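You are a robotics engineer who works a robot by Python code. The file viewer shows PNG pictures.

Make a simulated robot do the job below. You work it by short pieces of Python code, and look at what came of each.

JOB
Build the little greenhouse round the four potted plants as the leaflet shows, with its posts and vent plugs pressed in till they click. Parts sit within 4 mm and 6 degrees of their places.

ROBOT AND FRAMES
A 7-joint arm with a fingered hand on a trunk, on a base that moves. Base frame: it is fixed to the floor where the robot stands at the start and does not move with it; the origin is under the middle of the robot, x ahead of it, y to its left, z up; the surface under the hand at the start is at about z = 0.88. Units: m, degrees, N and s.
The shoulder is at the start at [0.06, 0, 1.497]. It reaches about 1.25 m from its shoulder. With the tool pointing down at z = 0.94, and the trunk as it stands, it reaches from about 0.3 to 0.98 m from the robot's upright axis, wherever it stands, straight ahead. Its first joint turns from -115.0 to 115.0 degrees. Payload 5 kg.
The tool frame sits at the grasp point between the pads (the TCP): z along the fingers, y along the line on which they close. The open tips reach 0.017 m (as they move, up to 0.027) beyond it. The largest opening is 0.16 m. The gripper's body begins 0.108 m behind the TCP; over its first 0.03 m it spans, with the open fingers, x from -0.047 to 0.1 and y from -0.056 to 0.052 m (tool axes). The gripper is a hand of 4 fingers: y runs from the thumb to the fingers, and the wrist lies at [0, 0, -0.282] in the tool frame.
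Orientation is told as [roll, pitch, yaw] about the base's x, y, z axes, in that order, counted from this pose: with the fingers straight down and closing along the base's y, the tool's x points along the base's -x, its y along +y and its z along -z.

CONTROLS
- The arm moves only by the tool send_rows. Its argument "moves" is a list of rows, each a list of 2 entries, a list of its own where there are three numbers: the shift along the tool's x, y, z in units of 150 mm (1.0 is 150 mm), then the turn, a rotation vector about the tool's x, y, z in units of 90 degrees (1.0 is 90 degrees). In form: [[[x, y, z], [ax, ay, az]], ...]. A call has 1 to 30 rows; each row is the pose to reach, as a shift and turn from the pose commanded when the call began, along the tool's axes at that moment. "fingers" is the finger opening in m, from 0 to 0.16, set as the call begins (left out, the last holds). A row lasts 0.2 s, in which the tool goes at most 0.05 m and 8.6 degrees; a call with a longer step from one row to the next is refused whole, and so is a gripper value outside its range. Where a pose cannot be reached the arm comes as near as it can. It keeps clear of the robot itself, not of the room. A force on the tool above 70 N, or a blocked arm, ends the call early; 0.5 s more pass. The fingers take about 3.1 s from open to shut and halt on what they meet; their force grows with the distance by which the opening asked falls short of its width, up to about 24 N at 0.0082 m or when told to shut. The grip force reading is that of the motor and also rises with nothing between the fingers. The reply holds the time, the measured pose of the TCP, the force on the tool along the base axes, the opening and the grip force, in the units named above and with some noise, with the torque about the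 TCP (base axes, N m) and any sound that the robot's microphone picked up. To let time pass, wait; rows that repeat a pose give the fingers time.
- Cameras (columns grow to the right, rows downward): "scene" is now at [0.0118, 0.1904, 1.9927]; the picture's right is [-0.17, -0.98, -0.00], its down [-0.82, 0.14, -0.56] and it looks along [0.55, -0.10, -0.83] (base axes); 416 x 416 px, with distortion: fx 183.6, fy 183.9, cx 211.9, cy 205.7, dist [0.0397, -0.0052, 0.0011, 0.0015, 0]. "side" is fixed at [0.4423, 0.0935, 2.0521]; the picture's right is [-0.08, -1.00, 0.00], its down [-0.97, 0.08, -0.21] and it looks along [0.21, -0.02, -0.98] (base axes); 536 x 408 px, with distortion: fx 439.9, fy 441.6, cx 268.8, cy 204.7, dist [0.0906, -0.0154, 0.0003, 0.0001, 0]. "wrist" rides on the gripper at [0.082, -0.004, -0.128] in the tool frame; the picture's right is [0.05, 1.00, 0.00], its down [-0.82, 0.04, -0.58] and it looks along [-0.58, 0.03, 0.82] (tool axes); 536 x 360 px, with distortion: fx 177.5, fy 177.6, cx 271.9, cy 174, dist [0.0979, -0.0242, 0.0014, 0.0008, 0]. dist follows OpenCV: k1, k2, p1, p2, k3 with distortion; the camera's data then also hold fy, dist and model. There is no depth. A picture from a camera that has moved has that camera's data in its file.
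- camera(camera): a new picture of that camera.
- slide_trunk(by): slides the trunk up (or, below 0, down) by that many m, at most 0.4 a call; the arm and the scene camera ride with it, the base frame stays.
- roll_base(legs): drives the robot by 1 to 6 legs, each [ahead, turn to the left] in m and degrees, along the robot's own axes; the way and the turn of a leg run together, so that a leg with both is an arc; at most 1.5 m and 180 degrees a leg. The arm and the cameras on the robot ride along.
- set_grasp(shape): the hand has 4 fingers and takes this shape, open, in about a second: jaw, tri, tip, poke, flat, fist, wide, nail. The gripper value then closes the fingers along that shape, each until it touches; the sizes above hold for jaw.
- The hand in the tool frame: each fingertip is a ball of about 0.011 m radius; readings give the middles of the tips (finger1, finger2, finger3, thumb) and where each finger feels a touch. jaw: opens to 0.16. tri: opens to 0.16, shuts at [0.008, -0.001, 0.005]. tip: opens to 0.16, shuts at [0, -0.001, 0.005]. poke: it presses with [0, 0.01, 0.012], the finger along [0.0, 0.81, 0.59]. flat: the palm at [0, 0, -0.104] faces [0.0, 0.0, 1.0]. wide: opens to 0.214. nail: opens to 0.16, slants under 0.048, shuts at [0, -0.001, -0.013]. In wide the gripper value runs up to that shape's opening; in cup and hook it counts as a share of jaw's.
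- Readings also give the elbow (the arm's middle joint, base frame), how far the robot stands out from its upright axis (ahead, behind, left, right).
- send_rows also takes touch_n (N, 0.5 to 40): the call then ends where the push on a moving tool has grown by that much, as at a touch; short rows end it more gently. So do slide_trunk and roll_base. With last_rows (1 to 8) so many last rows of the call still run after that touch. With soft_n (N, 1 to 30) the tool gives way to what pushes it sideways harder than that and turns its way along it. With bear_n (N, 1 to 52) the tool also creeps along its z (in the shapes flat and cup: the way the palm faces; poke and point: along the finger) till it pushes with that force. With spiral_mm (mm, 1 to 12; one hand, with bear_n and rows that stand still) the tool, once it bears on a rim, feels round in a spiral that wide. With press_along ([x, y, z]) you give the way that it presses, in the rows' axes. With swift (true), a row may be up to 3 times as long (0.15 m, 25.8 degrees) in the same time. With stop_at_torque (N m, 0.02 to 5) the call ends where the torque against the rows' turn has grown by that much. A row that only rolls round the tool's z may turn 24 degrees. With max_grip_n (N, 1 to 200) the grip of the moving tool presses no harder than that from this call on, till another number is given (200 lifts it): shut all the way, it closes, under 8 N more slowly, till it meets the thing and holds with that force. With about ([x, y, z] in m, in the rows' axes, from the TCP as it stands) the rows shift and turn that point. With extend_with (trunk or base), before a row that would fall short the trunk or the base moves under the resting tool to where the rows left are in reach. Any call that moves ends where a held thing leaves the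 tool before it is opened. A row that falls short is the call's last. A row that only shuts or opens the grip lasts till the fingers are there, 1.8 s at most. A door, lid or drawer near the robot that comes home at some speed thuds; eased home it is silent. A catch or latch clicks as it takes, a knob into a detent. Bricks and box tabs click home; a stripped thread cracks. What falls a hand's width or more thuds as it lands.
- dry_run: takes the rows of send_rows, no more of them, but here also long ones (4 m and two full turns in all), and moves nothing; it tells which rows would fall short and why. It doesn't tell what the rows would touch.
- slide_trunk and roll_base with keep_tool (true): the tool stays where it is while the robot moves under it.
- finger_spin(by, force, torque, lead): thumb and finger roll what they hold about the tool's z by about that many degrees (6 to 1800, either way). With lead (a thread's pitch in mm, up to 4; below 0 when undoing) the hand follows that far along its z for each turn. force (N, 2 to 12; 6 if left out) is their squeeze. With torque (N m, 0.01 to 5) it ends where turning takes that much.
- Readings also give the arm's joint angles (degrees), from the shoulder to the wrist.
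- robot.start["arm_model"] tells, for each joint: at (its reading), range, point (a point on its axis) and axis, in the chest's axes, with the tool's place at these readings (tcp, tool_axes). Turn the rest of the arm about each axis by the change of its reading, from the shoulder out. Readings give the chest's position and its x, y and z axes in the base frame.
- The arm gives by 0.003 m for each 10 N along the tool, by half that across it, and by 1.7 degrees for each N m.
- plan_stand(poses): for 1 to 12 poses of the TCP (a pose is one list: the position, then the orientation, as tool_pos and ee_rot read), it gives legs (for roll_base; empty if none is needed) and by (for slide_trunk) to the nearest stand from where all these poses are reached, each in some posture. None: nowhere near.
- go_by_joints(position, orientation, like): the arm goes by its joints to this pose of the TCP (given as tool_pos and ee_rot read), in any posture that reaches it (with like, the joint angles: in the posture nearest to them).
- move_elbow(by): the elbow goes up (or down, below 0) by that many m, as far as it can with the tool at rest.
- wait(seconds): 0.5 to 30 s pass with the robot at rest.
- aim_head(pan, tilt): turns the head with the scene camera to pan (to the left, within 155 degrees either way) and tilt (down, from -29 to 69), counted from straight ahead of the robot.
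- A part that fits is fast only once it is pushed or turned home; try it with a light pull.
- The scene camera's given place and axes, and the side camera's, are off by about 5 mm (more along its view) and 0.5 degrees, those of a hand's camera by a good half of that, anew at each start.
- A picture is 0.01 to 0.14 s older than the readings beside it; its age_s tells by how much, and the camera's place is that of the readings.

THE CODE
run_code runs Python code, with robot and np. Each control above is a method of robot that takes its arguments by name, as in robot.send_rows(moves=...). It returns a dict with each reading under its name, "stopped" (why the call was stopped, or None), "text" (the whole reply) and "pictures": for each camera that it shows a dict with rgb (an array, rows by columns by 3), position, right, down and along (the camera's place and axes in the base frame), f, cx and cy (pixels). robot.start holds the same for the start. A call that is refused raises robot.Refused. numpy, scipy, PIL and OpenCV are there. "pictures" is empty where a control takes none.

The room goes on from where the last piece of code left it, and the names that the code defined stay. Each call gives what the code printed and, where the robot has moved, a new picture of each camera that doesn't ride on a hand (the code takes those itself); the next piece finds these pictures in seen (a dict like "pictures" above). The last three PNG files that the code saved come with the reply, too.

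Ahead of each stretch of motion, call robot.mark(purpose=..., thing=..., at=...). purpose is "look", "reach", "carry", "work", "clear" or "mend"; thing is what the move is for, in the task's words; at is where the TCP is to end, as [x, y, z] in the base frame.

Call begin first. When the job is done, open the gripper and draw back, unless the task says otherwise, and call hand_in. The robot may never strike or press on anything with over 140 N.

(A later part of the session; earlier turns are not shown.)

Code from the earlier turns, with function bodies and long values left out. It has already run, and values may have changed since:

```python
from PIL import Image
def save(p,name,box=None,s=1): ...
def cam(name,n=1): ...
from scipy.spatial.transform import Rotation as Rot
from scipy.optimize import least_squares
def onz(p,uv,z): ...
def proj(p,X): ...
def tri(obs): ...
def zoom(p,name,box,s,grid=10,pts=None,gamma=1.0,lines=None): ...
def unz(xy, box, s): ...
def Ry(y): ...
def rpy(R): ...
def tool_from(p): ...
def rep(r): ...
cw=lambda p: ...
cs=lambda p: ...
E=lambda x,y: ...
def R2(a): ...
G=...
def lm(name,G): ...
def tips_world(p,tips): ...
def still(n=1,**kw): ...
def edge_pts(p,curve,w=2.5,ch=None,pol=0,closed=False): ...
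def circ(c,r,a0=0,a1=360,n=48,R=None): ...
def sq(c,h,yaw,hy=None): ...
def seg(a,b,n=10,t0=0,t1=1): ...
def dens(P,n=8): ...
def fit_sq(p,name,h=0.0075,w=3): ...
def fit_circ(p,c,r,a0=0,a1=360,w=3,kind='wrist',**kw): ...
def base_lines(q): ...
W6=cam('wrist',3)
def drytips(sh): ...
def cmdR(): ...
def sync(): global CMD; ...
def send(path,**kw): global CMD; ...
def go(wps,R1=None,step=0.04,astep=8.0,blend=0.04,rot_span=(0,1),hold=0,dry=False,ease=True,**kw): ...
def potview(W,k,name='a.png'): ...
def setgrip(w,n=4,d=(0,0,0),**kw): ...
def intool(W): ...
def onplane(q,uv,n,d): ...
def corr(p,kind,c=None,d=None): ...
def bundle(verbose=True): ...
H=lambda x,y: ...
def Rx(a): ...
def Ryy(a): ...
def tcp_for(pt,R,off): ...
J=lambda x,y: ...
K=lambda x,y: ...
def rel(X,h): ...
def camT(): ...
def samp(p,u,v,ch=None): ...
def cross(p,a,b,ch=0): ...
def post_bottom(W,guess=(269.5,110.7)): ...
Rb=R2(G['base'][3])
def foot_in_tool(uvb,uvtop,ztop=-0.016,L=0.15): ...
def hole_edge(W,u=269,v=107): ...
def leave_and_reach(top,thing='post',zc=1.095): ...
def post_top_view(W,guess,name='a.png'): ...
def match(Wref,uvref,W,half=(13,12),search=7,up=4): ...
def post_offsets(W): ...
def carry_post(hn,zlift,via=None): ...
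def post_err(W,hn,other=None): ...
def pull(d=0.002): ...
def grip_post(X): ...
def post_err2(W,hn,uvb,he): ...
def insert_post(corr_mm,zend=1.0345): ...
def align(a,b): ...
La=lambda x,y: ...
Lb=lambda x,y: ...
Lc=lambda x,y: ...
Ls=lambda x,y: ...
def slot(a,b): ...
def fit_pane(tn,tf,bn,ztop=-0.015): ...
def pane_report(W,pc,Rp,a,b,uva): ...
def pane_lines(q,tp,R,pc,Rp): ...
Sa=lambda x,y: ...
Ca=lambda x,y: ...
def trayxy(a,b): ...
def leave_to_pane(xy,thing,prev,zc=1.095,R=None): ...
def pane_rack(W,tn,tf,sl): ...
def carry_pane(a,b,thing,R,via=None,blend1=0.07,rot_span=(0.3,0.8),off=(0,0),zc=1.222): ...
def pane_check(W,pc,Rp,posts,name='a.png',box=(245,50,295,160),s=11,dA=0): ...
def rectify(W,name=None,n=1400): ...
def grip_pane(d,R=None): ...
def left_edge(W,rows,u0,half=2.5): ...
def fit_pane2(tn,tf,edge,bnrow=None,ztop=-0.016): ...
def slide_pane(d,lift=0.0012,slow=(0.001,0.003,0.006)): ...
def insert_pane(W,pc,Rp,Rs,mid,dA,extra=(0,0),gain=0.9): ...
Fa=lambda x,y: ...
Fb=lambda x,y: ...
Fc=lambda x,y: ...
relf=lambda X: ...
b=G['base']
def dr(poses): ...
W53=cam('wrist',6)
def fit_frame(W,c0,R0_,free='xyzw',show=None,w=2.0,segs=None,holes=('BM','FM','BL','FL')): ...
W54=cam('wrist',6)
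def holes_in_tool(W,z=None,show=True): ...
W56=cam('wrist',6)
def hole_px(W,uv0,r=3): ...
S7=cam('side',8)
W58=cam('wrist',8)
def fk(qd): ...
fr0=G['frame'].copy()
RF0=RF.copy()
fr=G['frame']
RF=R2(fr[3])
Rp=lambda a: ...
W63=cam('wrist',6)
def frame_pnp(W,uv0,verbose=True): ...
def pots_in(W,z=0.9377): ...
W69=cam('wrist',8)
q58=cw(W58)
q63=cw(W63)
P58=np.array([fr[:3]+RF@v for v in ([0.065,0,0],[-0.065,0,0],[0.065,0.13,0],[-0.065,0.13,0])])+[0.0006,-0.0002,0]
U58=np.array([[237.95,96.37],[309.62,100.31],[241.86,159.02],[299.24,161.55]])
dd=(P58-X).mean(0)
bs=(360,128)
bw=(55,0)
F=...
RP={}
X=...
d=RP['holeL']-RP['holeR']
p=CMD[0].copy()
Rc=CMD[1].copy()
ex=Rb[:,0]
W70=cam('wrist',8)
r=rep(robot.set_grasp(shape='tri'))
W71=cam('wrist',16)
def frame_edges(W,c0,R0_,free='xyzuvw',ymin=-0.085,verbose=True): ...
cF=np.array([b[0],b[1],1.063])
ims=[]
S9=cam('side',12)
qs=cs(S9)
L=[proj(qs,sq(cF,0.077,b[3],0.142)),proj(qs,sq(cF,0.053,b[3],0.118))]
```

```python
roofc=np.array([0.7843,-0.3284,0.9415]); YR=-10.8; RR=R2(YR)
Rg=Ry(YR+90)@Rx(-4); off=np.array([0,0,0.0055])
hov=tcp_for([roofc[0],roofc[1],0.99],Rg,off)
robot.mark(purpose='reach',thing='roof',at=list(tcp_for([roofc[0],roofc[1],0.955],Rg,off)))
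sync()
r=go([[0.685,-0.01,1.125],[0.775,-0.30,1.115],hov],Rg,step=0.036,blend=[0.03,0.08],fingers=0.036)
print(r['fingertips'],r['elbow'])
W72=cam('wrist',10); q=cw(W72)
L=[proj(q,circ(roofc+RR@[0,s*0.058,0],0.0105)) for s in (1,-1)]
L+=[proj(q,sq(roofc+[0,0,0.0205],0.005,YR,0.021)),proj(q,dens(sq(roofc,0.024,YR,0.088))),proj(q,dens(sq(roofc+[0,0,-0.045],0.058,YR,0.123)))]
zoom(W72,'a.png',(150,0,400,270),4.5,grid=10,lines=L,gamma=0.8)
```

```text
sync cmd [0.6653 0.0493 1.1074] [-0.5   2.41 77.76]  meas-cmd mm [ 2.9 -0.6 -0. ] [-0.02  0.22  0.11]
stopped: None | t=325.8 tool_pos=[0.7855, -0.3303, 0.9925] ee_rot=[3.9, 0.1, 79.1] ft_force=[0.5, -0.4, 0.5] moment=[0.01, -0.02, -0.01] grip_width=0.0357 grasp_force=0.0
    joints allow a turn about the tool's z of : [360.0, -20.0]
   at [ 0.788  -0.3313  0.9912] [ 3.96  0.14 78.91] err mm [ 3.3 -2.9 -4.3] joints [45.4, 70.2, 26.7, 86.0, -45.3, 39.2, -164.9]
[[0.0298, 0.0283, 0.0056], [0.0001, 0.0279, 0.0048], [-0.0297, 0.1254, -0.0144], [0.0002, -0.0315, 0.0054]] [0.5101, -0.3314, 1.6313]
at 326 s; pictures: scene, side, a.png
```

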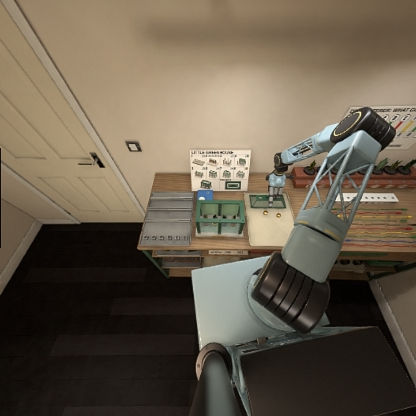

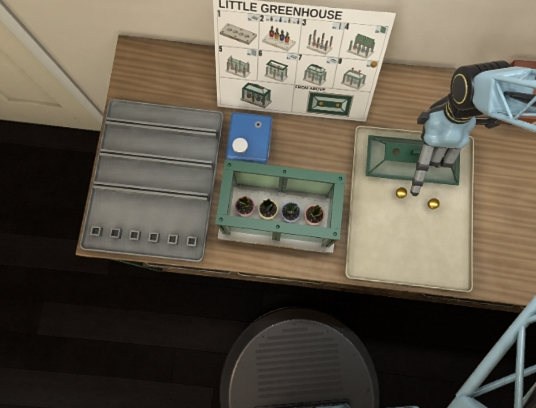

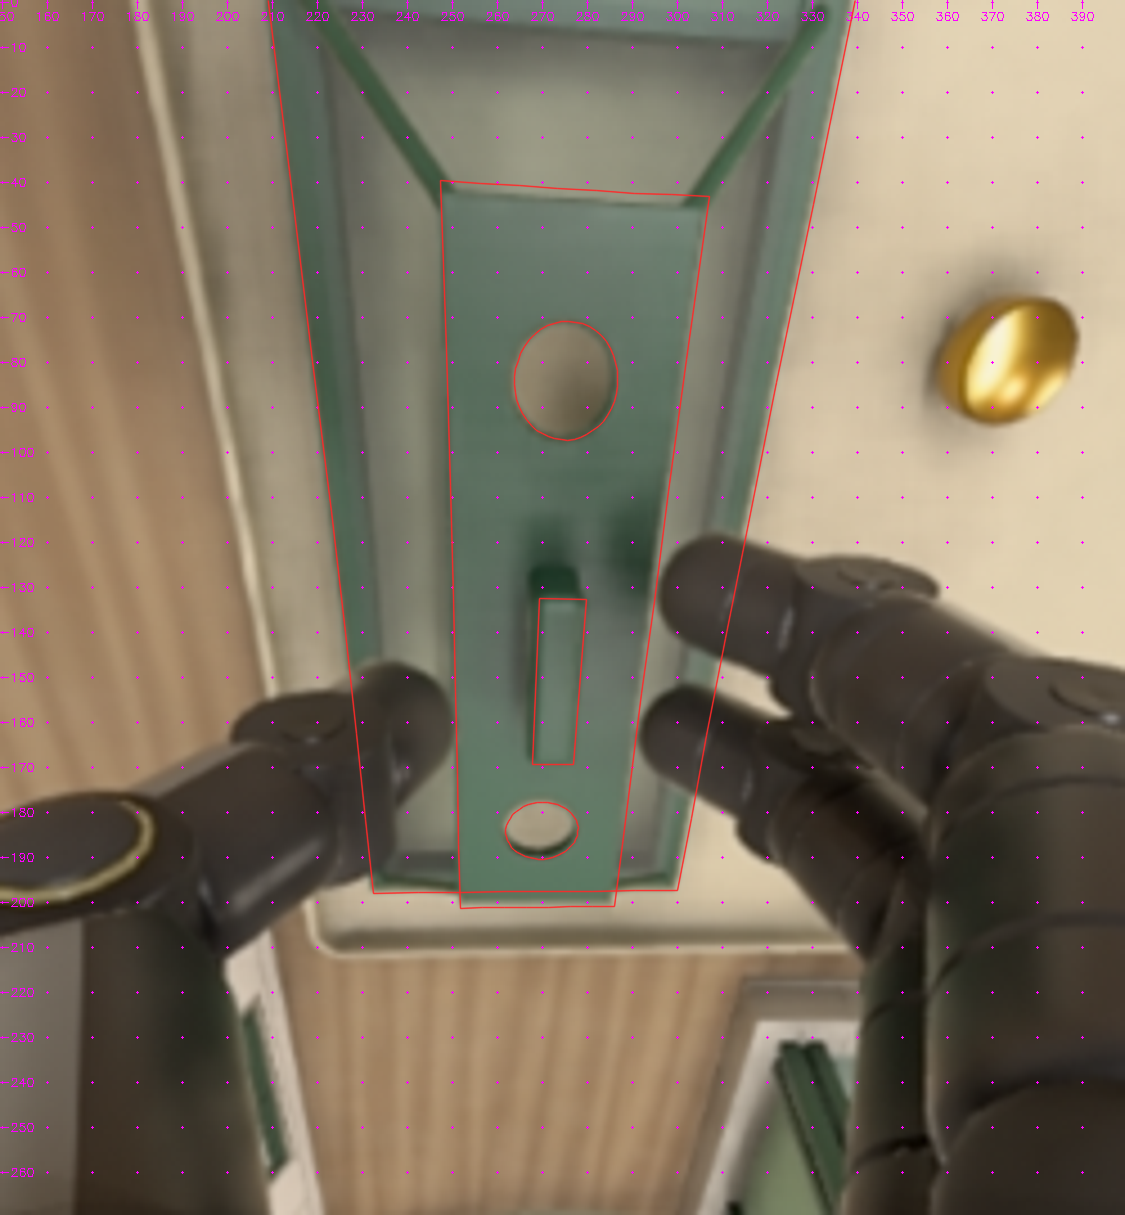

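```python
def roof_fit(W,c0,yaw,verbose=True):
    R_=R2(yaw); hs=[]
    for s in (-1,1):
        uv,cc_,r_=fit_circ(W,np.array(c0)+R_@[0,s*0.058,0],0.0105,a0=(0 if s<0 else -200)+yaw,a1=(360 if s<0 else 20)+yaw,w=2); hs.append(cc_)
        if verbose: print('   hole',s,cc_,round(r_*1e3,2),uv.round(2))
    d=hs[1]-hs[0]; c=(hs[0]+hs[1])/2; y=np.degrees(np.arctan2(-d[0],d[1]))
    if verbose: print('   roof',c,'yaw',round(y,2),'spacing',round(np.linalg.norm(d)*1e3,2))
    return c,y
c,y=roof_fit(W72,roofc,YR)
tp,Rt=tool_from(W72); gp=tp+Rt@off
print('grasp pt rel',((gp-c)@RR*1e3).round(1))
q=cw(W72)
for a_,b_ in (((0.024,-0.08),(0.024,0.08)),((-0.024,-0.08),(-0.024,0.0)),((-0.018,-0.086),(0.018,-0.086)),((-0.018,0.086),(0.018,0.086))):
    e,s=edge_pts(W72,proj(q,seg(c+RR@[*a_,0],c+RR@[*b_,0],20)),2); X=(onz(q,e,c[2])-c)@RR*1e3; k=0 if a_[0]==b_[0] else 1
    pf=np.polyfit(X[:,1-k],X[:,k],1); print(a_,b_,'at0 %.2f slope %.2f sd %.2f'%(pf[1],np.degrees(pf[0]),np.std(X[:,k]-np.polyval(pf,X[:,1-k]))))
```

```text
hole -1 [ 0.7738 -0.3851  0.9415] 10.36 [275.    85.08]
   hole 1 [ 0.7959 -0.2732  0.9415] 9.53 [269.23 183.28]
   roof [ 0.7848 -0.3292  0.9415] yaw -11.16 spacing 114.05
grasp pt rel [ 3.1 -1.6 44.2]
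(0.024, -0.08) (0.024, 0.08) at0 24.38 slope -0.01 sd 0.94
(-0.024, -0.08) (-0.024, 0.0) at0 -24.13 slope -0.20 sd 0.56
(-0.018, -0.086) (0.018, -0.086) at0 -86.23 slope -0.08 sd 0.09
(-0.018, 0.086) (0.018, 0.086) at0 86.73 slope -0.44 sd 0.09
at 326 s; pictures: none, as the robot has not moved
```

```python
roofc=np.array([0.7849,-0.329,0.9415]); YR=-10.9; RR=R2(YR)
Rg=Ry(YR+90.1)@Rx(-4)
t=tcp_for([roofc[0],roofc[1],0.9575],Rg,off)-np.array([0.0022,-0.0008,-0.0012])
r=go([[t[0],t[1],t[2]+0.015],t],Rg,step=0.008,blend=0.01,touch_n=3)
W73=cam('wrist',8)
def roof_pose(W,c0,R0_,free='xyzw',verbose=True,segs=None):
    """fit the roof's top plate (centre, rot) to its edges and the near vent hole"""
    q=cw(W); c=np.array(c0,float); R=R0_.copy(); hx,hy=0.02425,0.0865
    if segs is None: segs=[((hx,-0.08),(hx,-0.03)),((-hx,-0.08),(-hx,-0.03)),((-0.018,-hy),(0.018,-hy)),((-0.018,hy),(0.018,hy)),((hx,0.065),(hx,0.082)),((-hx,0.065),(-hx,0.082))]
    for it in range(3):
        obs=[]
        for a,b_ in segs:
            uv=proj(q,c+seg([*a,0],[*b_,0],16)@R.T); ok=(uv[:,1]>3)
            if ok.sum()<3: continue
            e,s=edge_pts(W,uv[ok],2.5 if it==0 else 1.2)
            d=np.array([*b_,0])-np.array([*a,0]); d/=np.linalg.norm(d); n=np.array([d[1],-d[0],0]); obs.append((e,n,n@np.array([*a,0])))
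        eh,s=edge_pts(W,proj(q,circ(c+R@[0,-0.0575,0],0.0104,R=R)),2.5 if it==0 else 1.2)
        def res(v):
            cc_=c+v[:3]*1e-3; R1=R@Rot.from_rotvec(np.radians(v[3:])).as_matrix(); out=[]
            for e,n,d in obs: out.append((((onplane(q,e,R1[:,2],R1[:,2]@cc_)-cc_)@R1)@n-d)*1e3)
            X=(onplane(q,eh,R1[:,2],R1[:,2]@cc_)-cc_)@R1; out.append((np.hypot(X[:,0],X[:,1]+HY)-0.0104)*1e3)
            return np.r_[np.concatenate(out),[v[i]*(0.001 if k in free else 100) for i,k in enumerate('xyzuvw')]]
        so=least_squares(res,np.zeros(6),loss='soft_l1',f_scale=0.2); v=so.x; rr=res(v)[:-6]
        c=c+v[:3]*1e-3; R=R@Rot.from_rotvec(np.radians(v[3:])).as_matrix()
    if verbose:
        k=0; s=''
        for e in [o[0] for o in obs]+[eh]: s+=' %.2f/%.2f'%(rr[k:k+len(e)].mean(),rr[k:k+len(e)].std()); k+=len(e)
        tp,Rt=tool_from(W)
        print('   roof',c,Rot.from_matrix(R).as_euler('xyz',degrees=True).round(2),'res',s,'| grasp pt rel',((tp+Rt@off-c)@R*1e3).round(1))
    return c,R
HY=0.0572
roof_pose(W72,roofc,RR,'xyw'); roof_pose(W72,roofc,RR,'xyzw')
c,R=roof_pose(W73,roofc,RR,'xyw'); roof_pose(W73,roofc,RR,'xyzw')
q=cw(W73)
L=[proj(q,circ(c+R@[0,s*HY,0],0.0105)) for s in (1,-1)]
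L+=[proj(q,sq(c+[0,0,0.0205],0.005,YR,0.021)),proj(q,dens(sq(c,0.02425,YR,0.0865)))]
zoom(W73,'a.png',(150,0,400,270),4.5,grid=10,lines=L,gamma=0.8)
```

```text
stopped: None | t=327.6 tool_pos=[0.783, -0.3285, 0.9635] ee_rot=[3.8, 0.1, 79.0] ft_force=[0.3, -0.4, -0.2] moment=[0.01, 0.01, 0.01] grip_width=0.0357 grasp_force=0.0
    joints allow a turn about the tool's z of : [360.0, -20.0]
   at [ 0.7853 -0.3276  0.9623] [ 3.93  0.08 78.98] err mm [ 2.2  0.6 -1.9] joints [44.6, 72.7, 25.6, 84.8, -46.1, 37.5, -164.2]
   roof [ 0.7846 -0.3289  0.9415] [ -0.    -0.   -10.65] res  -0.20/0.57 0.48/0.17 -0.02/0.10 0.01/0.17 -0.27/0.22 0.57/0.88 -0.16/0.51 | grasp pt rel [ 3.4 -1.8 44.2]
   roof [ 0.7846 -0.3288  0.9413] [  0.    -0.   -10.66] res  -0.19/0.56 0.44/0.17 0.05/0.10 -0.11/0.15 -0.25/0.24 0.51/0.94 -0.15/0.52 | grasp pt rel [ 3.4 -1.9 44.4]
   roof [ 0.7842 -0.3278  0.9415] [  0.    -0.   -10.51] res  -0.09/0.13 0.15/0.35 0.09/0.09 -0.60/0.14 -0.05/0.58 0.12/1.06 -0.46/0.50 | grasp pt rel [ 0.6  0.4 15.3]
   roof [ 0.7842 -0.3279  0.942 ] [  0.    -0.   -10.45] res  -0.15/0.14 0.23/0.37 -0.01/0.08 -0.11/0.13 -0.00/0.54 0.18/1.14 -0.49/0.48 | grasp pt rel [ 0.6  0.5 14.8]
at 328 s; pictures: scene, side, a.png
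```

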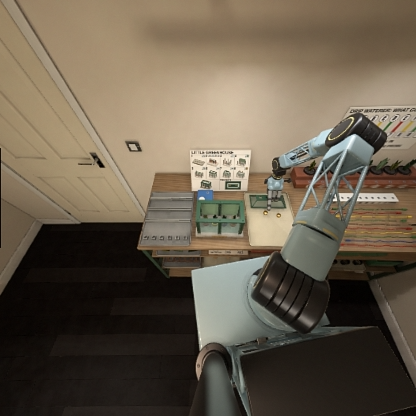

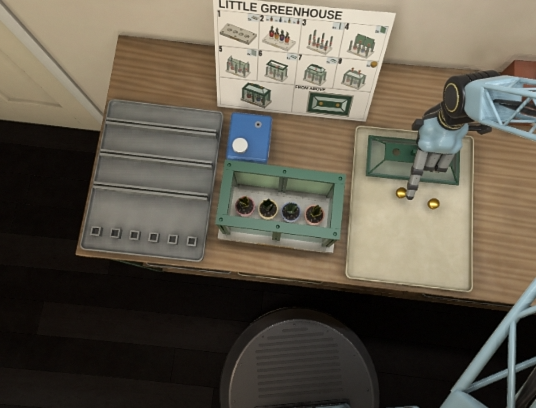

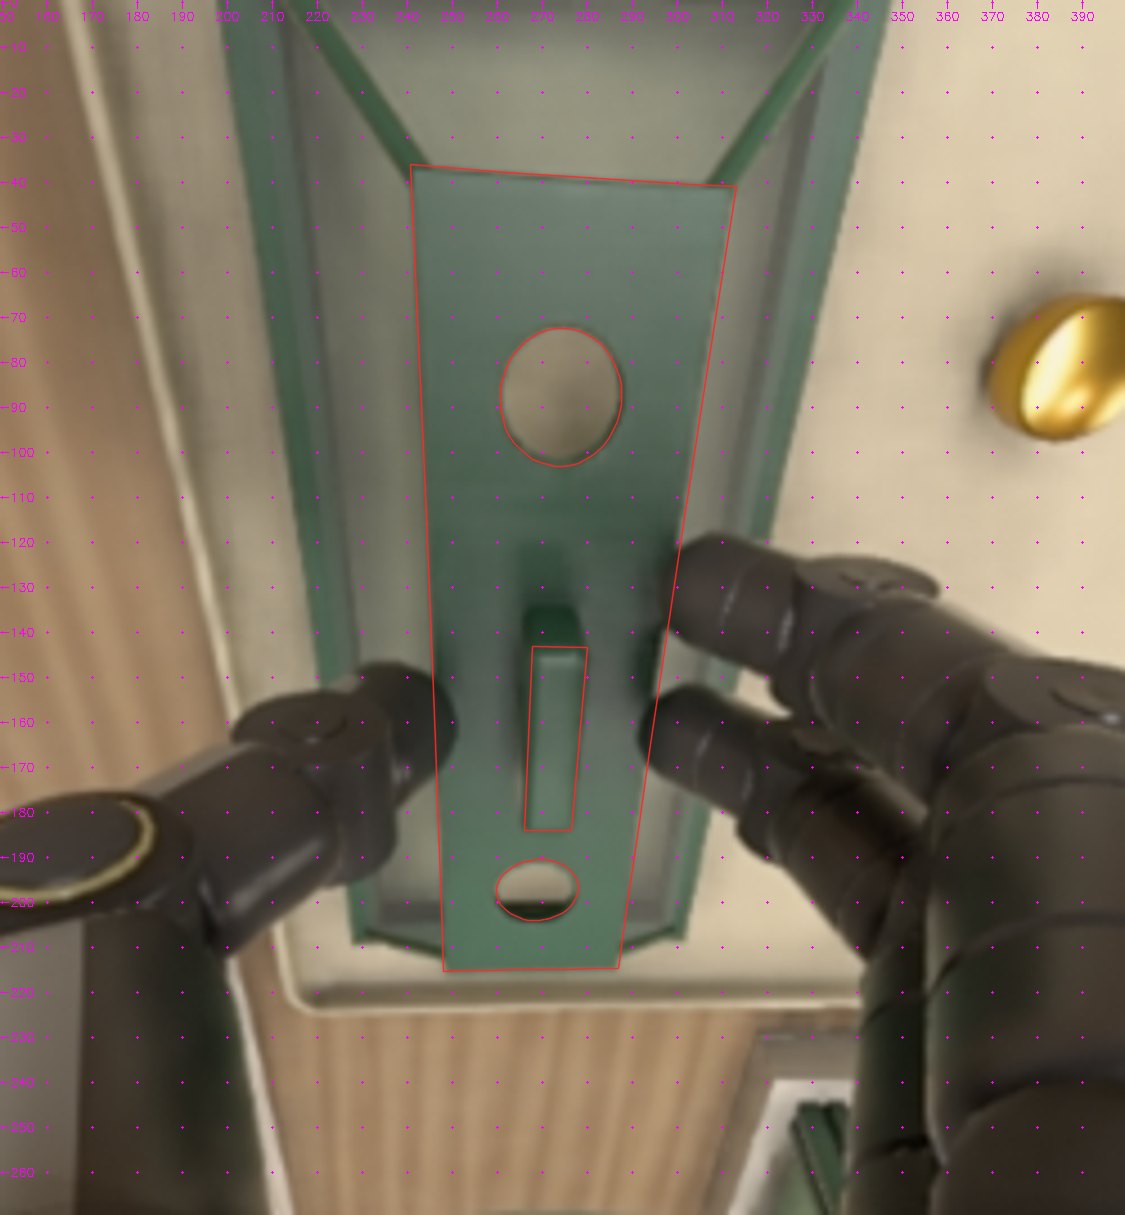

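```python
r=setgrip(0.0,7,RR@np.array([-0.0006,-0.0005,-0.0015]),max_grip_n=16)
W74=cam('wrist',6); c,R=roof_pose(W74,c,R,'xyzw'); roof_pose(W74,c,R,'xyzuvw')
c74,R74=c,R
robot.mark(purpose='carry',thing='roof',at=[b[0],b[1],1.131])
p=CMD[0].copy()
r=send([(p+[0,0,z],CMD[1]) for z in (0.003,0.009,0.018,0.03,0.04)]); print(r['fingertips'])
W75=cam('wrist',6)
def carry_pose(Wa,ca,Ra,Wb):
    ta,Rta=tool_from(Wa); tb,Rtb=tool_from(Wb); return tb+Rtb@(Rta.T@(ca-ta)),Rtb@Rta.T@Ra
c,R=carry_pose(W74,c74,R74,W75); print(c,Rot.from_matrix(R).as_euler('xyz',degrees=True).round(2))
c,R=roof_pose(W75,c,R,'xyzuvw')
Image.fromarray(np.hstack([zoom(Wx,None,(185,0,360,235),4,grid=10,gamma=0.8) for Wx in (W74,W75)])).save('a.png')
```

```text
stopped: None | t=330.6 tool_pos=[0.7826, -0.3288, 0.9617] ee_rot=[3.6, 0.1, 79.1] ft_force=[2.0, -0.3, 0.5] moment=[0.01, -0.07, 0.03] grip_width=0.01 grasp_force=12.1
    touch : [[0.0212, 0.0063, 0.0012], [0.0001, 0.008, 0.0056], None, [-0.0019, -0.0233, 0.0181]]
    joints allow a turn about the tool's z of : [360.0, -20.0]
   at [ 0.7855 -0.3281  0.9618] [ 3.62  0.16 79.  ] err mm [ 3.1  0.5 -0.9] joints [44.7, 72.6, 25.5, 85.1, -46.2, 37.2, -164.2]
   tips [[0.0301, 0.0028, 0.003], [0.0002, 0.0161, 0.0071], [-0.03, 0.1042, 0.001], [0.0007, -0.0201, 0.0041]]
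   roof [ 0.7829 -0.3266  0.9415] [  0.    -0.   -10.86] res  -0.23/0.09 0.25/0.20 -0.05/0.08 -0.14/0.14 0.10/0.45 -0.10/0.92 -0.55/0.46 | grasp pt rel [ 2.4 -1.  14.8]
   roof [ 0.7828 -0.3266  0.9399] [  1.2    0.47 -10.94] res  0.14/0.10 -0.21/0.21 -0.01/0.07 -0.01/0.11 0.12/0.47 -0.17/0.95 -0.42/0.19 | grasp pt rel [ 2.4 -0.6 16.4]
stopped: None | t=332.1 tool_pos=[0.7847, -0.3292, 1.0044] ee_rot=[3.8, 0.3, 79.0] ft_force=[0.3, 0.5, -1.4] moment=[0.0, -0.02, -0.02] grip_width=0.0056 grasp_force=15.4
    touch : [[0.0199, 0.0009, -0.0008], [0.0004, 0.0072, 0.006], None, [0.0012, -0.0058, 0.005]]
    joints allow a turn about the tool's z of : [360.0, -20.0]
   at [ 0.7846 -0.3303  1.0021] [ 3.72  0.22 78.93] err mm [ 2.3 -1.7 -0.6] joints [45.6, 69.0, 26.9, 87.0, -45.1, 39.3, -164.7]
[[0.0295, -0.0024, 0.0016], [0.0, 0.0142, 0.0069], [-0.0294, 0.0952, 0.0035], [0.0, -0.015, 0.0034]]
[ 0.7821 -0.3289  0.9819] [ -0.06   0.1  -10.94]
   roof [ 0.7836 -0.329   0.9802] [  0.66  -1.45 -10.56] res  0.15/0.10 -0.23/0.23 -0.01/0.08 -0.02/0.17 -0.15/0.35 0.06/0.96 -0.38/0.22 | grasp pt rel [ 1.3 -0.9 16.3]
at 332 s; pictures: scene, side, a.png
```

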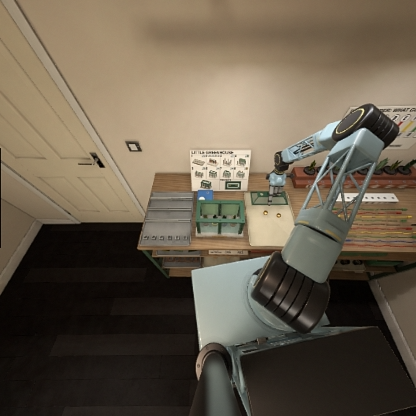

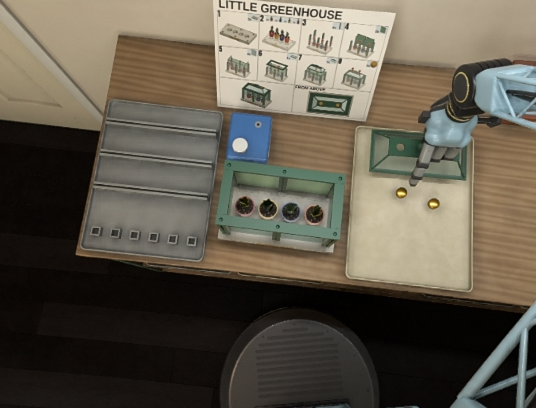

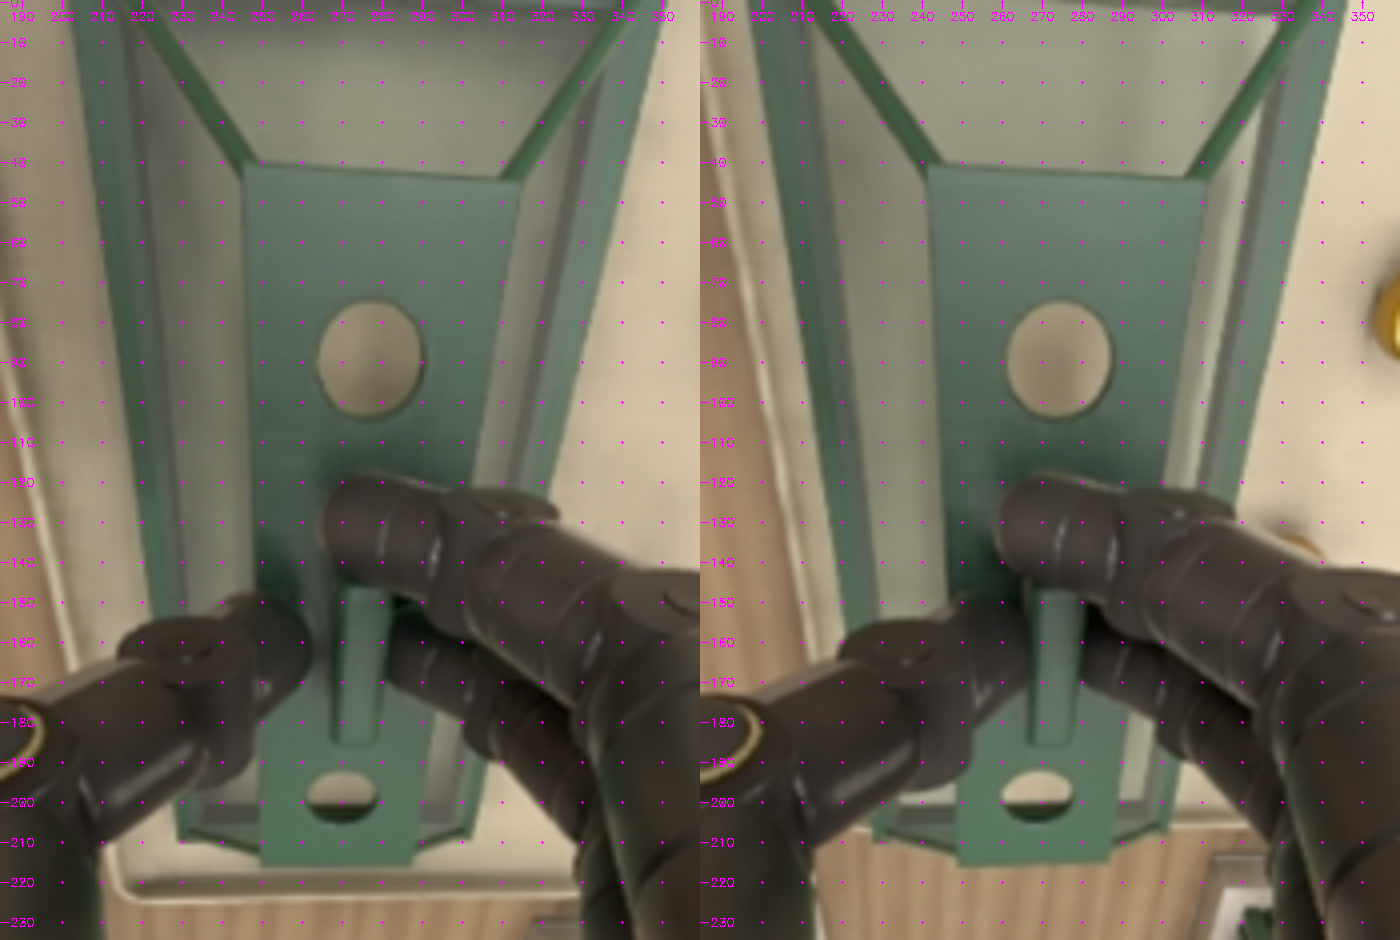

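```python
def roof_edges(W,c,R,segs,w=2.0):
    q=cw(W); out=[]
    for a,b_ in segs:
        a=np.array(a,float); b_=np.array(b_,float)
        uv=proj(q,c+seg(a,b_,20)@R.T); ok=(uv[:,1]>3)&(uv[:,1]<355)
        if ok.sum()<4: out.append(None); continue
        e,s=edge_pts(W,uv[ok],w); out.append(e)
    return out
FZ=-0.045
RS=[((0.058,-0.10,FZ),(0.058,-0.03,FZ)),((-0.058,-0.10,FZ),(-0.058,-0.03,FZ)),
    ((0.058,0.095,FZ),(0.058,0.118,FZ)),((-0.058,0.095,FZ),(-0.058,0.118,FZ)),
    ((-0.018,-0.0865,0),(0.018,-0.0865,0)),((-0.018,0.0865,0),(0.018,0.0865,0)),
    ((-0.0243,-0.08,0),(-0.0243,-0.03,0)),((0.0243,-0.08,0),(0.0243,-0.045,0)),((0.0243,0.07,0),(0.0243,0.083,0)),((-0.0243,0.07,0),(-0.0243,0.083,0))]
def edge_off(W,c,R,segs,E):
    q=cw(W); out=[]
    for (a,b_),e in zip(segs,E):
        if e is None: out.append(np.zeros(0)); continue
        k=0 if a[0]==b_[0] else 1
        X=(onplane(q,e,R[:,2],R[:,2]@(c+R[:,2]*a[2]))-c)@R
        out.append((X[:,k]-a[k])*1e3)
    return out
for Wx,c_,y_ in ((W72,[0.7846,-0.3289,0.9415],-10.65),(W73,[0.7842,-0.3278,0.9418],-10.5),(W74,[0.7829,-0.3266,0.9415],-10.86)):
    E=roof_edges(Wx,np.array(c_),R2(y_),RS); print(['%.2f/%.2f'%(np.median(o),o.std()) for o in edge_off(Wx,np.array(c_),R2(y_),RS,E)])
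c,R=roof_pose(W75,c,R,'xyzuvw')
q=cw(W75); L=[proj(q,c+seg(a,b_,8)@R.T) for a,b_ in RS]
zoom(W75,'a.png',(175,0,375,235),5,grid=0,lines=L,gamma=0.8)
E=roof_edges(W75,c,R,RS); print(['%.2f/%.2f'%(np.median(o),o.std()) for o in edge_off(W75,c,R,RS,E)])
```

```text
['0.00/0.13', '0.12/0.22', '-1.35/1.54', '1.03/0.18', '0.06/0.10', '0.00/0.16', '0.51/0.19', '-0.04/0.93', '-0.26/0.90', '0.91/1.40']
['-0.20/0.15', '-0.11/0.19', '0.59/0.13', '0.88/0.20', '-0.10/0.09', '0.36/0.13', '0.37/0.48', '-0.18/0.14', '-0.00/1.15', '-0.75/1.54']
['-0.09/0.14', '-0.04/0.16', '0.44/0.93', '0.79/0.17', '-0.00/0.08', '0.18/0.13', '0.31/0.20', '-0.24/0.06', '-0.00/0.75', '-0.88/1.29']
   roof [ 0.7836 -0.329   0.9802] [  0.66  -1.49 -10.59] res  0.15/0.10 -0.23/0.23 -0.01/0.08 -0.01/0.15 -0.06/0.48 0.00/0.93 -0.38/0.23 | grasp pt rel [ 1.3 -0.9 16.3]
['0.18/0.14', '-1.26/0.24', '-0.29/1.77', '0.16/0.20', '-0.00/0.08', '-0.00/0.15', '-0.16/0.22', '0.15/0.09', '-0.12/0.78', '-0.25/1.31']
at 332 s; pictures: a.png
```

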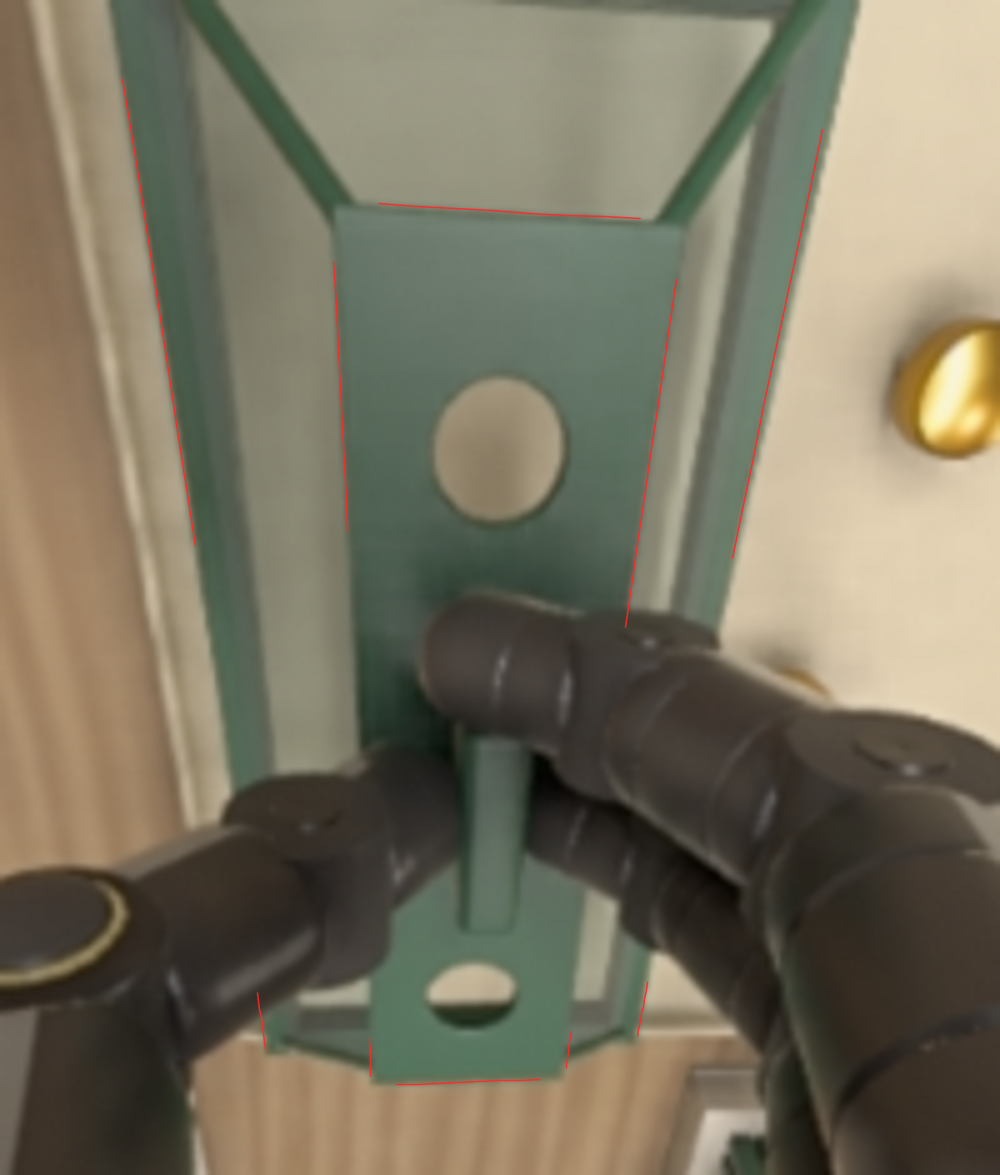

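```python
REF=[-0.12,-0.03,0.55,0.85,-0.02,0.2,0.37,-0.2]
USE=[0,1,3,4,5,6,7]
def roof6(W,c,R,verbose=True,use=USE,w0=2.5):
    c=np.array(c,float); segs=[RS[i] for i in use]
    for it in range(3):
        E=roof_edges(W,c,R,segs,w0 if it==0 else 1.1)
        def res(v):
            o=edge_off(W,c+v[:3]*1e-3,R@Rot.from_rotvec(np.radians(v[3:])).as_matrix(),segs,E)
            return np.r_[np.concatenate([x-REF[i] for x,i in zip(o,use)]),v*0.01]
        so=least_squares(res,np.zeros(6),loss='soft_l1',f_scale=0.2); v=so.x
        c=c+v[:3]*1e-3; R=R@Rot.from_rotvec(np.radians(v[3:])).as_matrix()
    if verbose:
        tp,Rt=tool_from(W)
        print('   roof',c,Rot.from_matrix(R).as_euler('xyz',degrees=True).round(2),['%.2f/%.2f'%(np.median(o)-REF[i],o.std()) for o,i in zip(edge_off(W,c,R,segs,E),use)],'grasp rel',((tp+Rt@off-c)@R*1e3).round(1))
    return c,R
roof6(W73,[0.7842,-0.3278,0.9418],R2(-10.5)); roof6(W74,[0.7829,-0.3266,0.9415],R2(-10.86))
c75,R75=roof6(W75,c,R)
tp,Rt=tool_from(W75); ct=(c75-tp)@Rt; Rft=Rt.T@R75
Rtar=Rb@Rft.T
# roof plate top when seated: 1.0635+(0.9415-0.892)=1.113
ptar=np.array([b[0],b[1],1.133])-Rtar@ct-np.array([0.0015,0,-0.0007]); print(ptar,rpy(Rtar))
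if abs(rpy(Rtar)[0]-4)<4 and abs(rpy(Rtar)[1])<3:
    r=go([[0.772,-0.295,1.175],[0.675,0.015,1.175],ptar],Rtar,step=0.024,blend=[0.09,0.03])
    print(r['fingertips'],r['elbow'])
    W76=cam('wrist',10); c,R=carry_pose(W75,c75,R75,W76); c76,R76=roof6(W76,c,R); print(rel(c76,b[:3]),rel(c76-0.0565*R76[:,2],b[:3]))
    q=cw(W76); L=[proj(q,c76+seg(a,b_,8)@R76.T) for a,b_ in RS]+[proj(q,dens(sq(cF,0.077,b[3],0.142),20))]
    zoom(W76,'a.png',(165,0,385,235),5,grid=0,lines=L,gamma=0.8)
```

```text
roof [ 0.7843 -0.3279  0.9419] [  0.03   0.11 -10.6 ] ['0.01/0.12', '0.03/0.17', '-0.05/0.22', '0.02/0.07', '-0.03/0.13', '-0.00/0.35', '0.02/0.13'] grasp rel [ 0.5  0.5 14.9]
   roof [ 0.7829 -0.3266  0.9415] [ -0.04   0.02 -10.85] ['0.03/0.14', '0.02/0.15', '-0.07/0.16', '0.02/0.07', '-0.01/0.11', '-0.03/0.22', '-0.02/0.06'] grasp rel [ 2.5 -1.1 14.8]
   roof [ 0.7836 -0.3289  0.9816] [ -0.37  -1.1  -10.41] ['-0.03/0.10', '0.03/0.15', '-0.05/0.21', '-0.01/0.09', '-0.02/0.17', '-0.03/0.21', '0.06/0.11'] grasp rel [ 1.2 -1.3 15. ]
[0.6654 0.0452 1.1542] [ 4.8201 -0.1438 77.5212]
stopped: None | t=337.3 tool_pos=[0.6655, 0.0452, 1.1532] ee_rot=[4.8, -0.3, 77.4] ft_force=[-0.5, -1.1, -1.5] moment=[-0.01, -0.03, -0.01] grip_width=0.0024 grasp_force=15.8
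    touch : [[0.0202, 0.001, 0.0004], [-0.0004, 0.0067, 0.0066], None, [0.0003, -0.0056, 0.0045]]
    joints allow a turn about the tool's z of : [360.0, -70.0]
   at [0.665  0.0448 1.1533] [ 4.71 -0.34 77.34] err mm [-0.4 -0.4 -0.9] joints [21.2, 43.4, 30.0, 123.2, -41.4, 28.6, -126.5]
[[0.0303, -0.0028, 0.0013], [0.0, 0.0142, 0.0069], [-0.0294, 0.0952, 0.0035], [0.0, -0.015, 0.0034]] [0.5094, -0.1123, 1.8364]
   roof [0.6631 0.0471 1.1313] [  0.64  -0.22 -11.03] ['0.05/0.43', '0.13/0.31', '-1.63/1.55', '0.06/0.17', '-0.02/0.18', '-0.15/0.59', '0.03/0.10'] grasp rel [ 2.  -1.6 16.6]
[ -2.5  -0.3 227.6] [ -2.3   0.4 171.1]
at 337 s; pictures: scene, side, a.png
```

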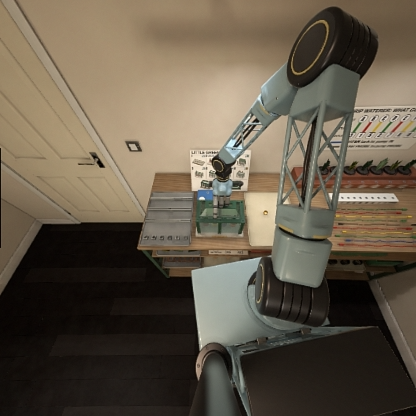

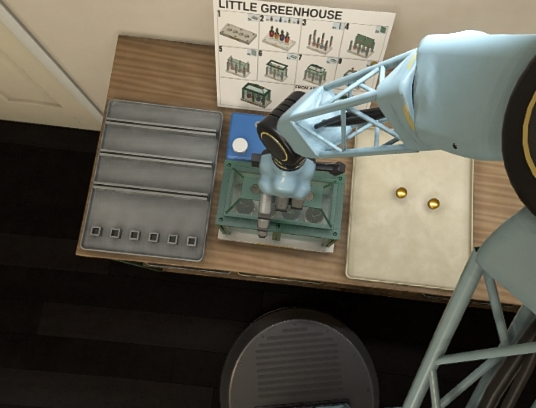

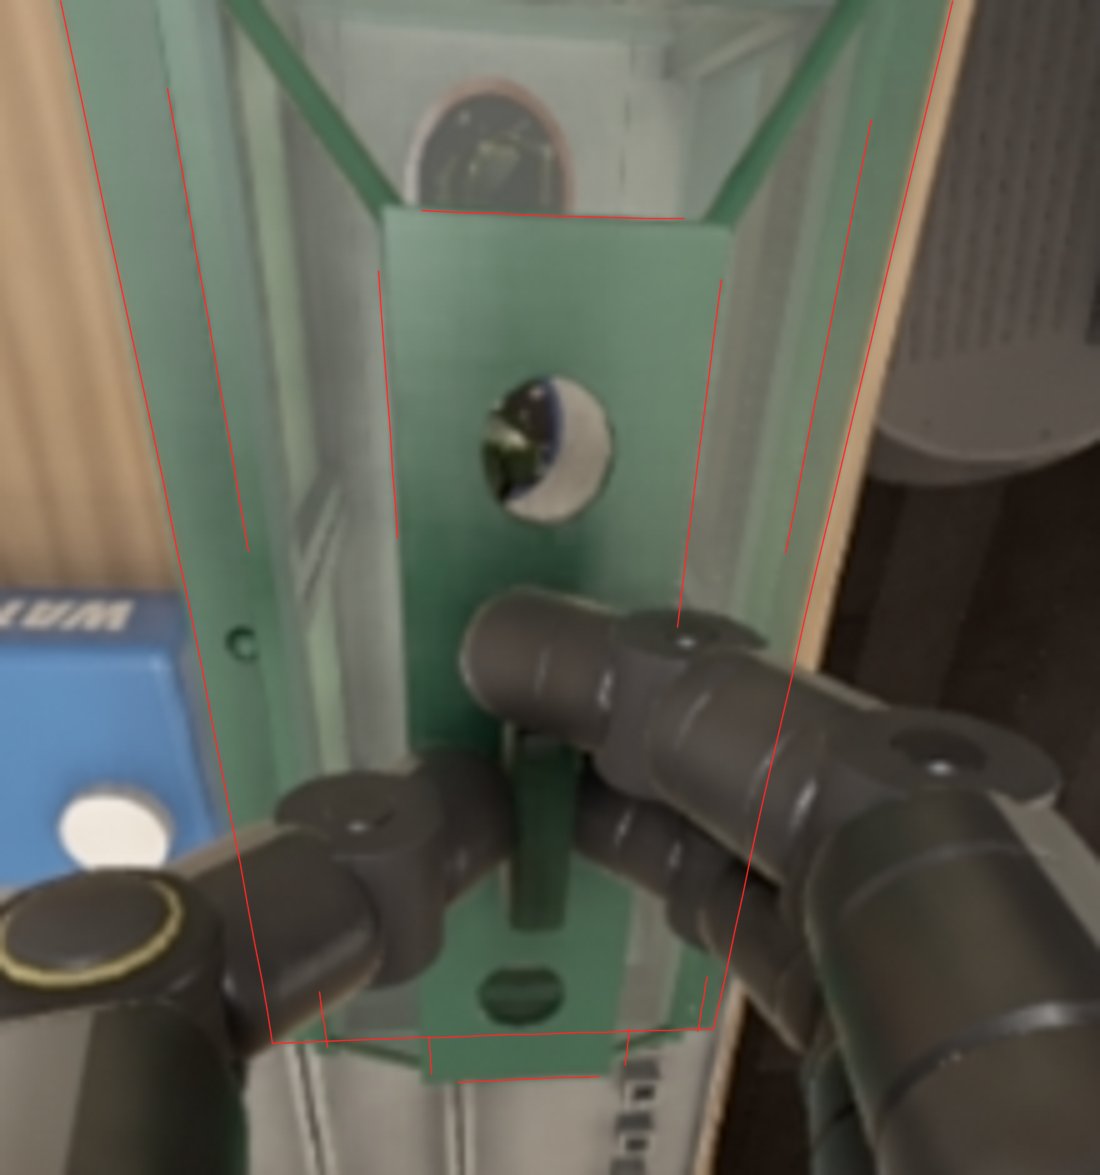

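```python
for uv in ((242,41),(311,45),(249.4,216.4),(287.6,215.4)):
    print(uv,match(W75,uv,W76,half=(4,4),search=3))
c76,R76=carry_pose(W75,c75,R75,W76); print(Rot.from_matrix(R76).as_euler('xyz',degrees=True).round(2),rel(c76,b[:3]),rel(c76-0.0565*R76[:,2],b[:3]))
def frame_lines(W,z=1.0635):
    q=cw(W); c=np.array([b[0],b[1],z]); out=[]
    for a,b_ in (((0.077,-0.105),(0.077,0.04)),((-0.077,-0.105),(-0.077,0.0))):
        uv=proj(q,c+seg([*a,0],[*b_,0],30)@Rb.T); ok=uv[:,1]>3
        e,s=edge_pts(W,uv[ok],2.0); X=(onz(q,e,z)-c)@Rb*1e3
        pf=np.polyfit(X[:,1],X[:,0],1); print('   edge at0 %.2f yaw %.2f sd %.2f'%(pf[1],-np.degrees(pf[0]),np.std(X[:,0]-np.polyval(pf,X[:,1]))))
frame_lines(W76)
q=cw(W76); L=[proj(q,c76+seg(a,b_,8)@R76.T) for a,b_ in RS]+[proj(q,circ(lm('hBM',G)*[1,1,0]+[0,0,1.0635],0.0043))]
u=proj(q,lm('hBM',G)*[1,1,0]+[0,0,1.0635]); print(u, fit_circ(W76,lm('hBM',G)*[1,1,0]+[0,0,1.0635],0.0043,a0=-170,a1=30,w=1.2))
a1=zoom(W76,None,(198,114,228,144),16,grid=5,lines=L,gamma=0.8)
a2=zoom(W76,None,(215,190,320,222),10,grid=5,lines=[proj(q,dens(sq(cF+[0,0,0.0005],0.077,b[3],0.142),20))],gamma=0.8)
Image.fromarray(a1).save('a.png'); Image.fromarray(a2).save('b.png')
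S10=cam('side',12); qs=cs(S10)
L=[proj(qs,sq(cF,0.077,b[3],0.142)),proj(qs,c76+(sq([0,0,FZ],0.058,0,0.123))@R76.T)]
zoom(S10,'c.png',(205,145,365,260),8,grid=0,lines=L)
```

```text
(242, 41) (array([241.5,  40.5]), np.float32(0.889378))
(311, 45) (array([310.75,  44.75]), np.float32(0.88508534))
(249.4, 216.4) (array([248.65, 215.65]), np.float32(0.8513903))
(287.6, 215.4) (array([284.6 , 214.65]), np.float32(0.6811923))
[  0.2   -0.12 -12.  ] [ -1.7  -0.7 229.1] [ -1.6  -0.5 172.6]
   edge at0 77.74 yaw -0.19 sd 0.34
   edge at0 -76.12 yaw -0.18 sd 0.13
[213.7682 128.2743] (array([213.3235, 128.4505]), array([0.7298, 0.0336, 1.0635]), np.float64(0.004469287787213209))
at 337 s; pictures: a.png, b.png, c.png
```

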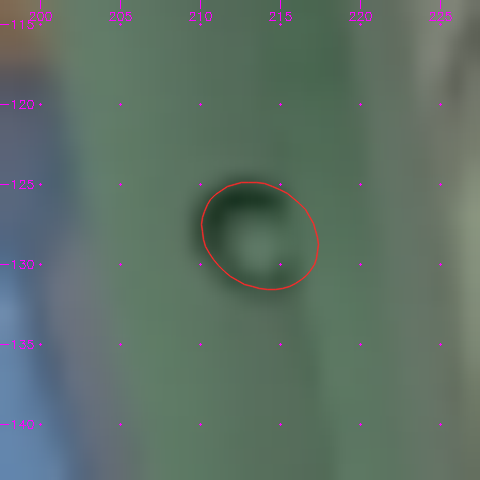

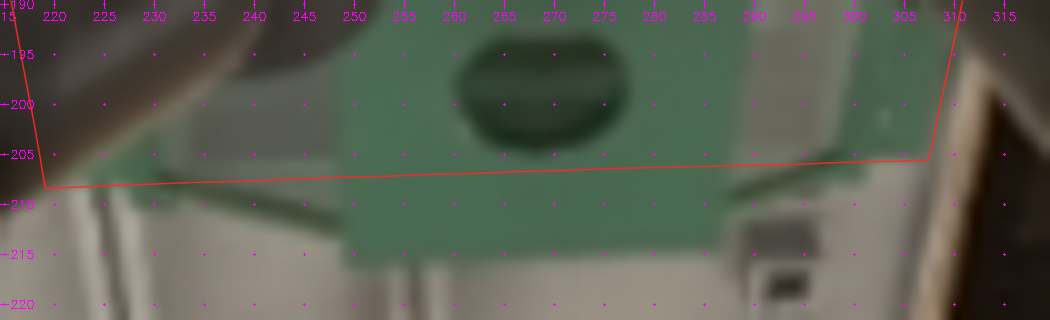

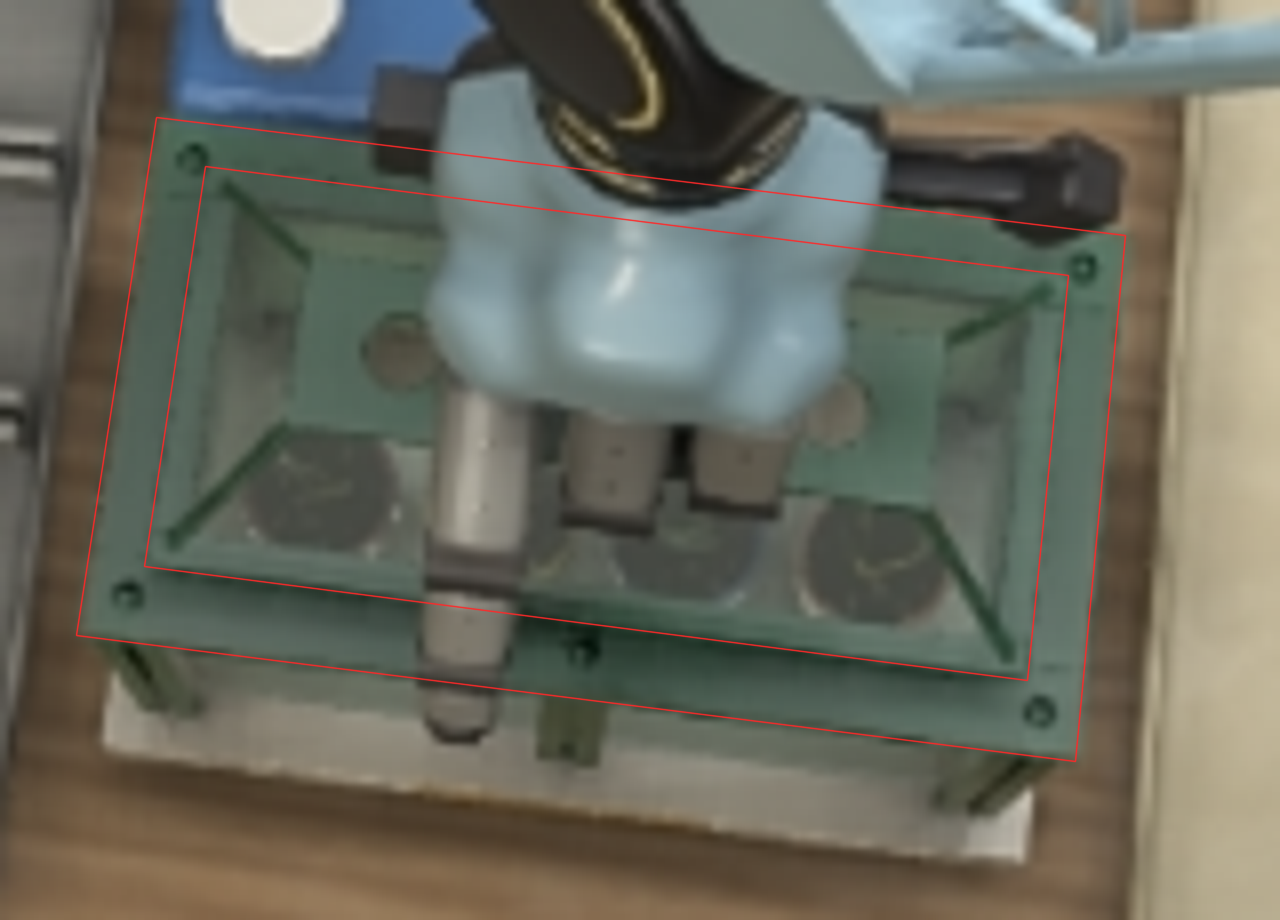

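```python
p=CMD[0]+Rb@np.array([0.0016,0.0007,0]); Rn=Rb@Rot.from_euler('xyz',[-0.1,0.1,0.0],degrees=True).as_matrix()@Rb.T@CMD[1]
r=send([(p+[0,0,-z],Rn) for z in (0.002,0.006,0.009,0.0098)])
W77=cam('wrist',10)
print([match(W76,uv,W77,half=(4,4),search=3) for uv in ((242,41),(311,45),(249.4,216.4))])
c77,R77=carry_pose(W75,c75,R75,W77); print(Rot.from_matrix(R77).as_euler('xyz',degrees=True).round(2),rel(c77,b[:3]),rel(c77-0.0565*R77[:,2],b[:3]))
frame_lines(W77)
uv,cc_,r_=fit_circ(W77,lm('hBM',G)*[1,1,0]+[0,0,1.0635],0.0043,a0=-170,a1=30,w=1.5); print(rel(cc_,lm('hBM',G)),r_)
q=cw(W77); zoom(W77,'a.png',(165,0,385,235),5,grid=0,lines=[proj(q,circ(lm('hBM',G)*[1,1,0]+[0,0,1.0635],0.0043))],gamma=0.8)
```

```text
stopped: None | t=338.4 tool_pos=[0.6662, 0.0459, 1.1429] ee_rot=[4.8, 0.0, 77.5] ft_force=[-0.2, -0.4, -0.7] moment=[-0.04, -0.02, 0.01] grip_width=0.0024 grasp_force=16.1
    touch : [[0.0204, 0.0013, 0.0004], [0.0002, 0.0061, 0.006], None, [0.001, -0.0064, 0.0056]]
    joints allow a turn about the tool's z of : [360.0, -70.0]
   at [0.667  0.0458 1.1427] [ 4.86  0.13 77.24] err mm [-0.1  0.2 -1.7] joints [19.9, 44.5, 28.7, 122.6, -42.3, 28.1, -125.4]
[(array([241.75,  41.  ]), np.float32(0.981688)), (array([310.75,  44.75]), np.float32(0.9501708)), (array([249.4 , 216.15]), np.float32(0.99209416))]
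[ -0.28   0.04 -12.1 ] [ -0.1   0.5 218.5] [ -0.1   0.2 162. ]
   edge at0 77.79 yaw -0.39 sd 0.38
   edge at0 -79.77 yaw 0.76 sd 0.10
[  0.2  -0.1 159.8] 0.004559141829258118
at 338 s; pictures: scene, side, a.png
```

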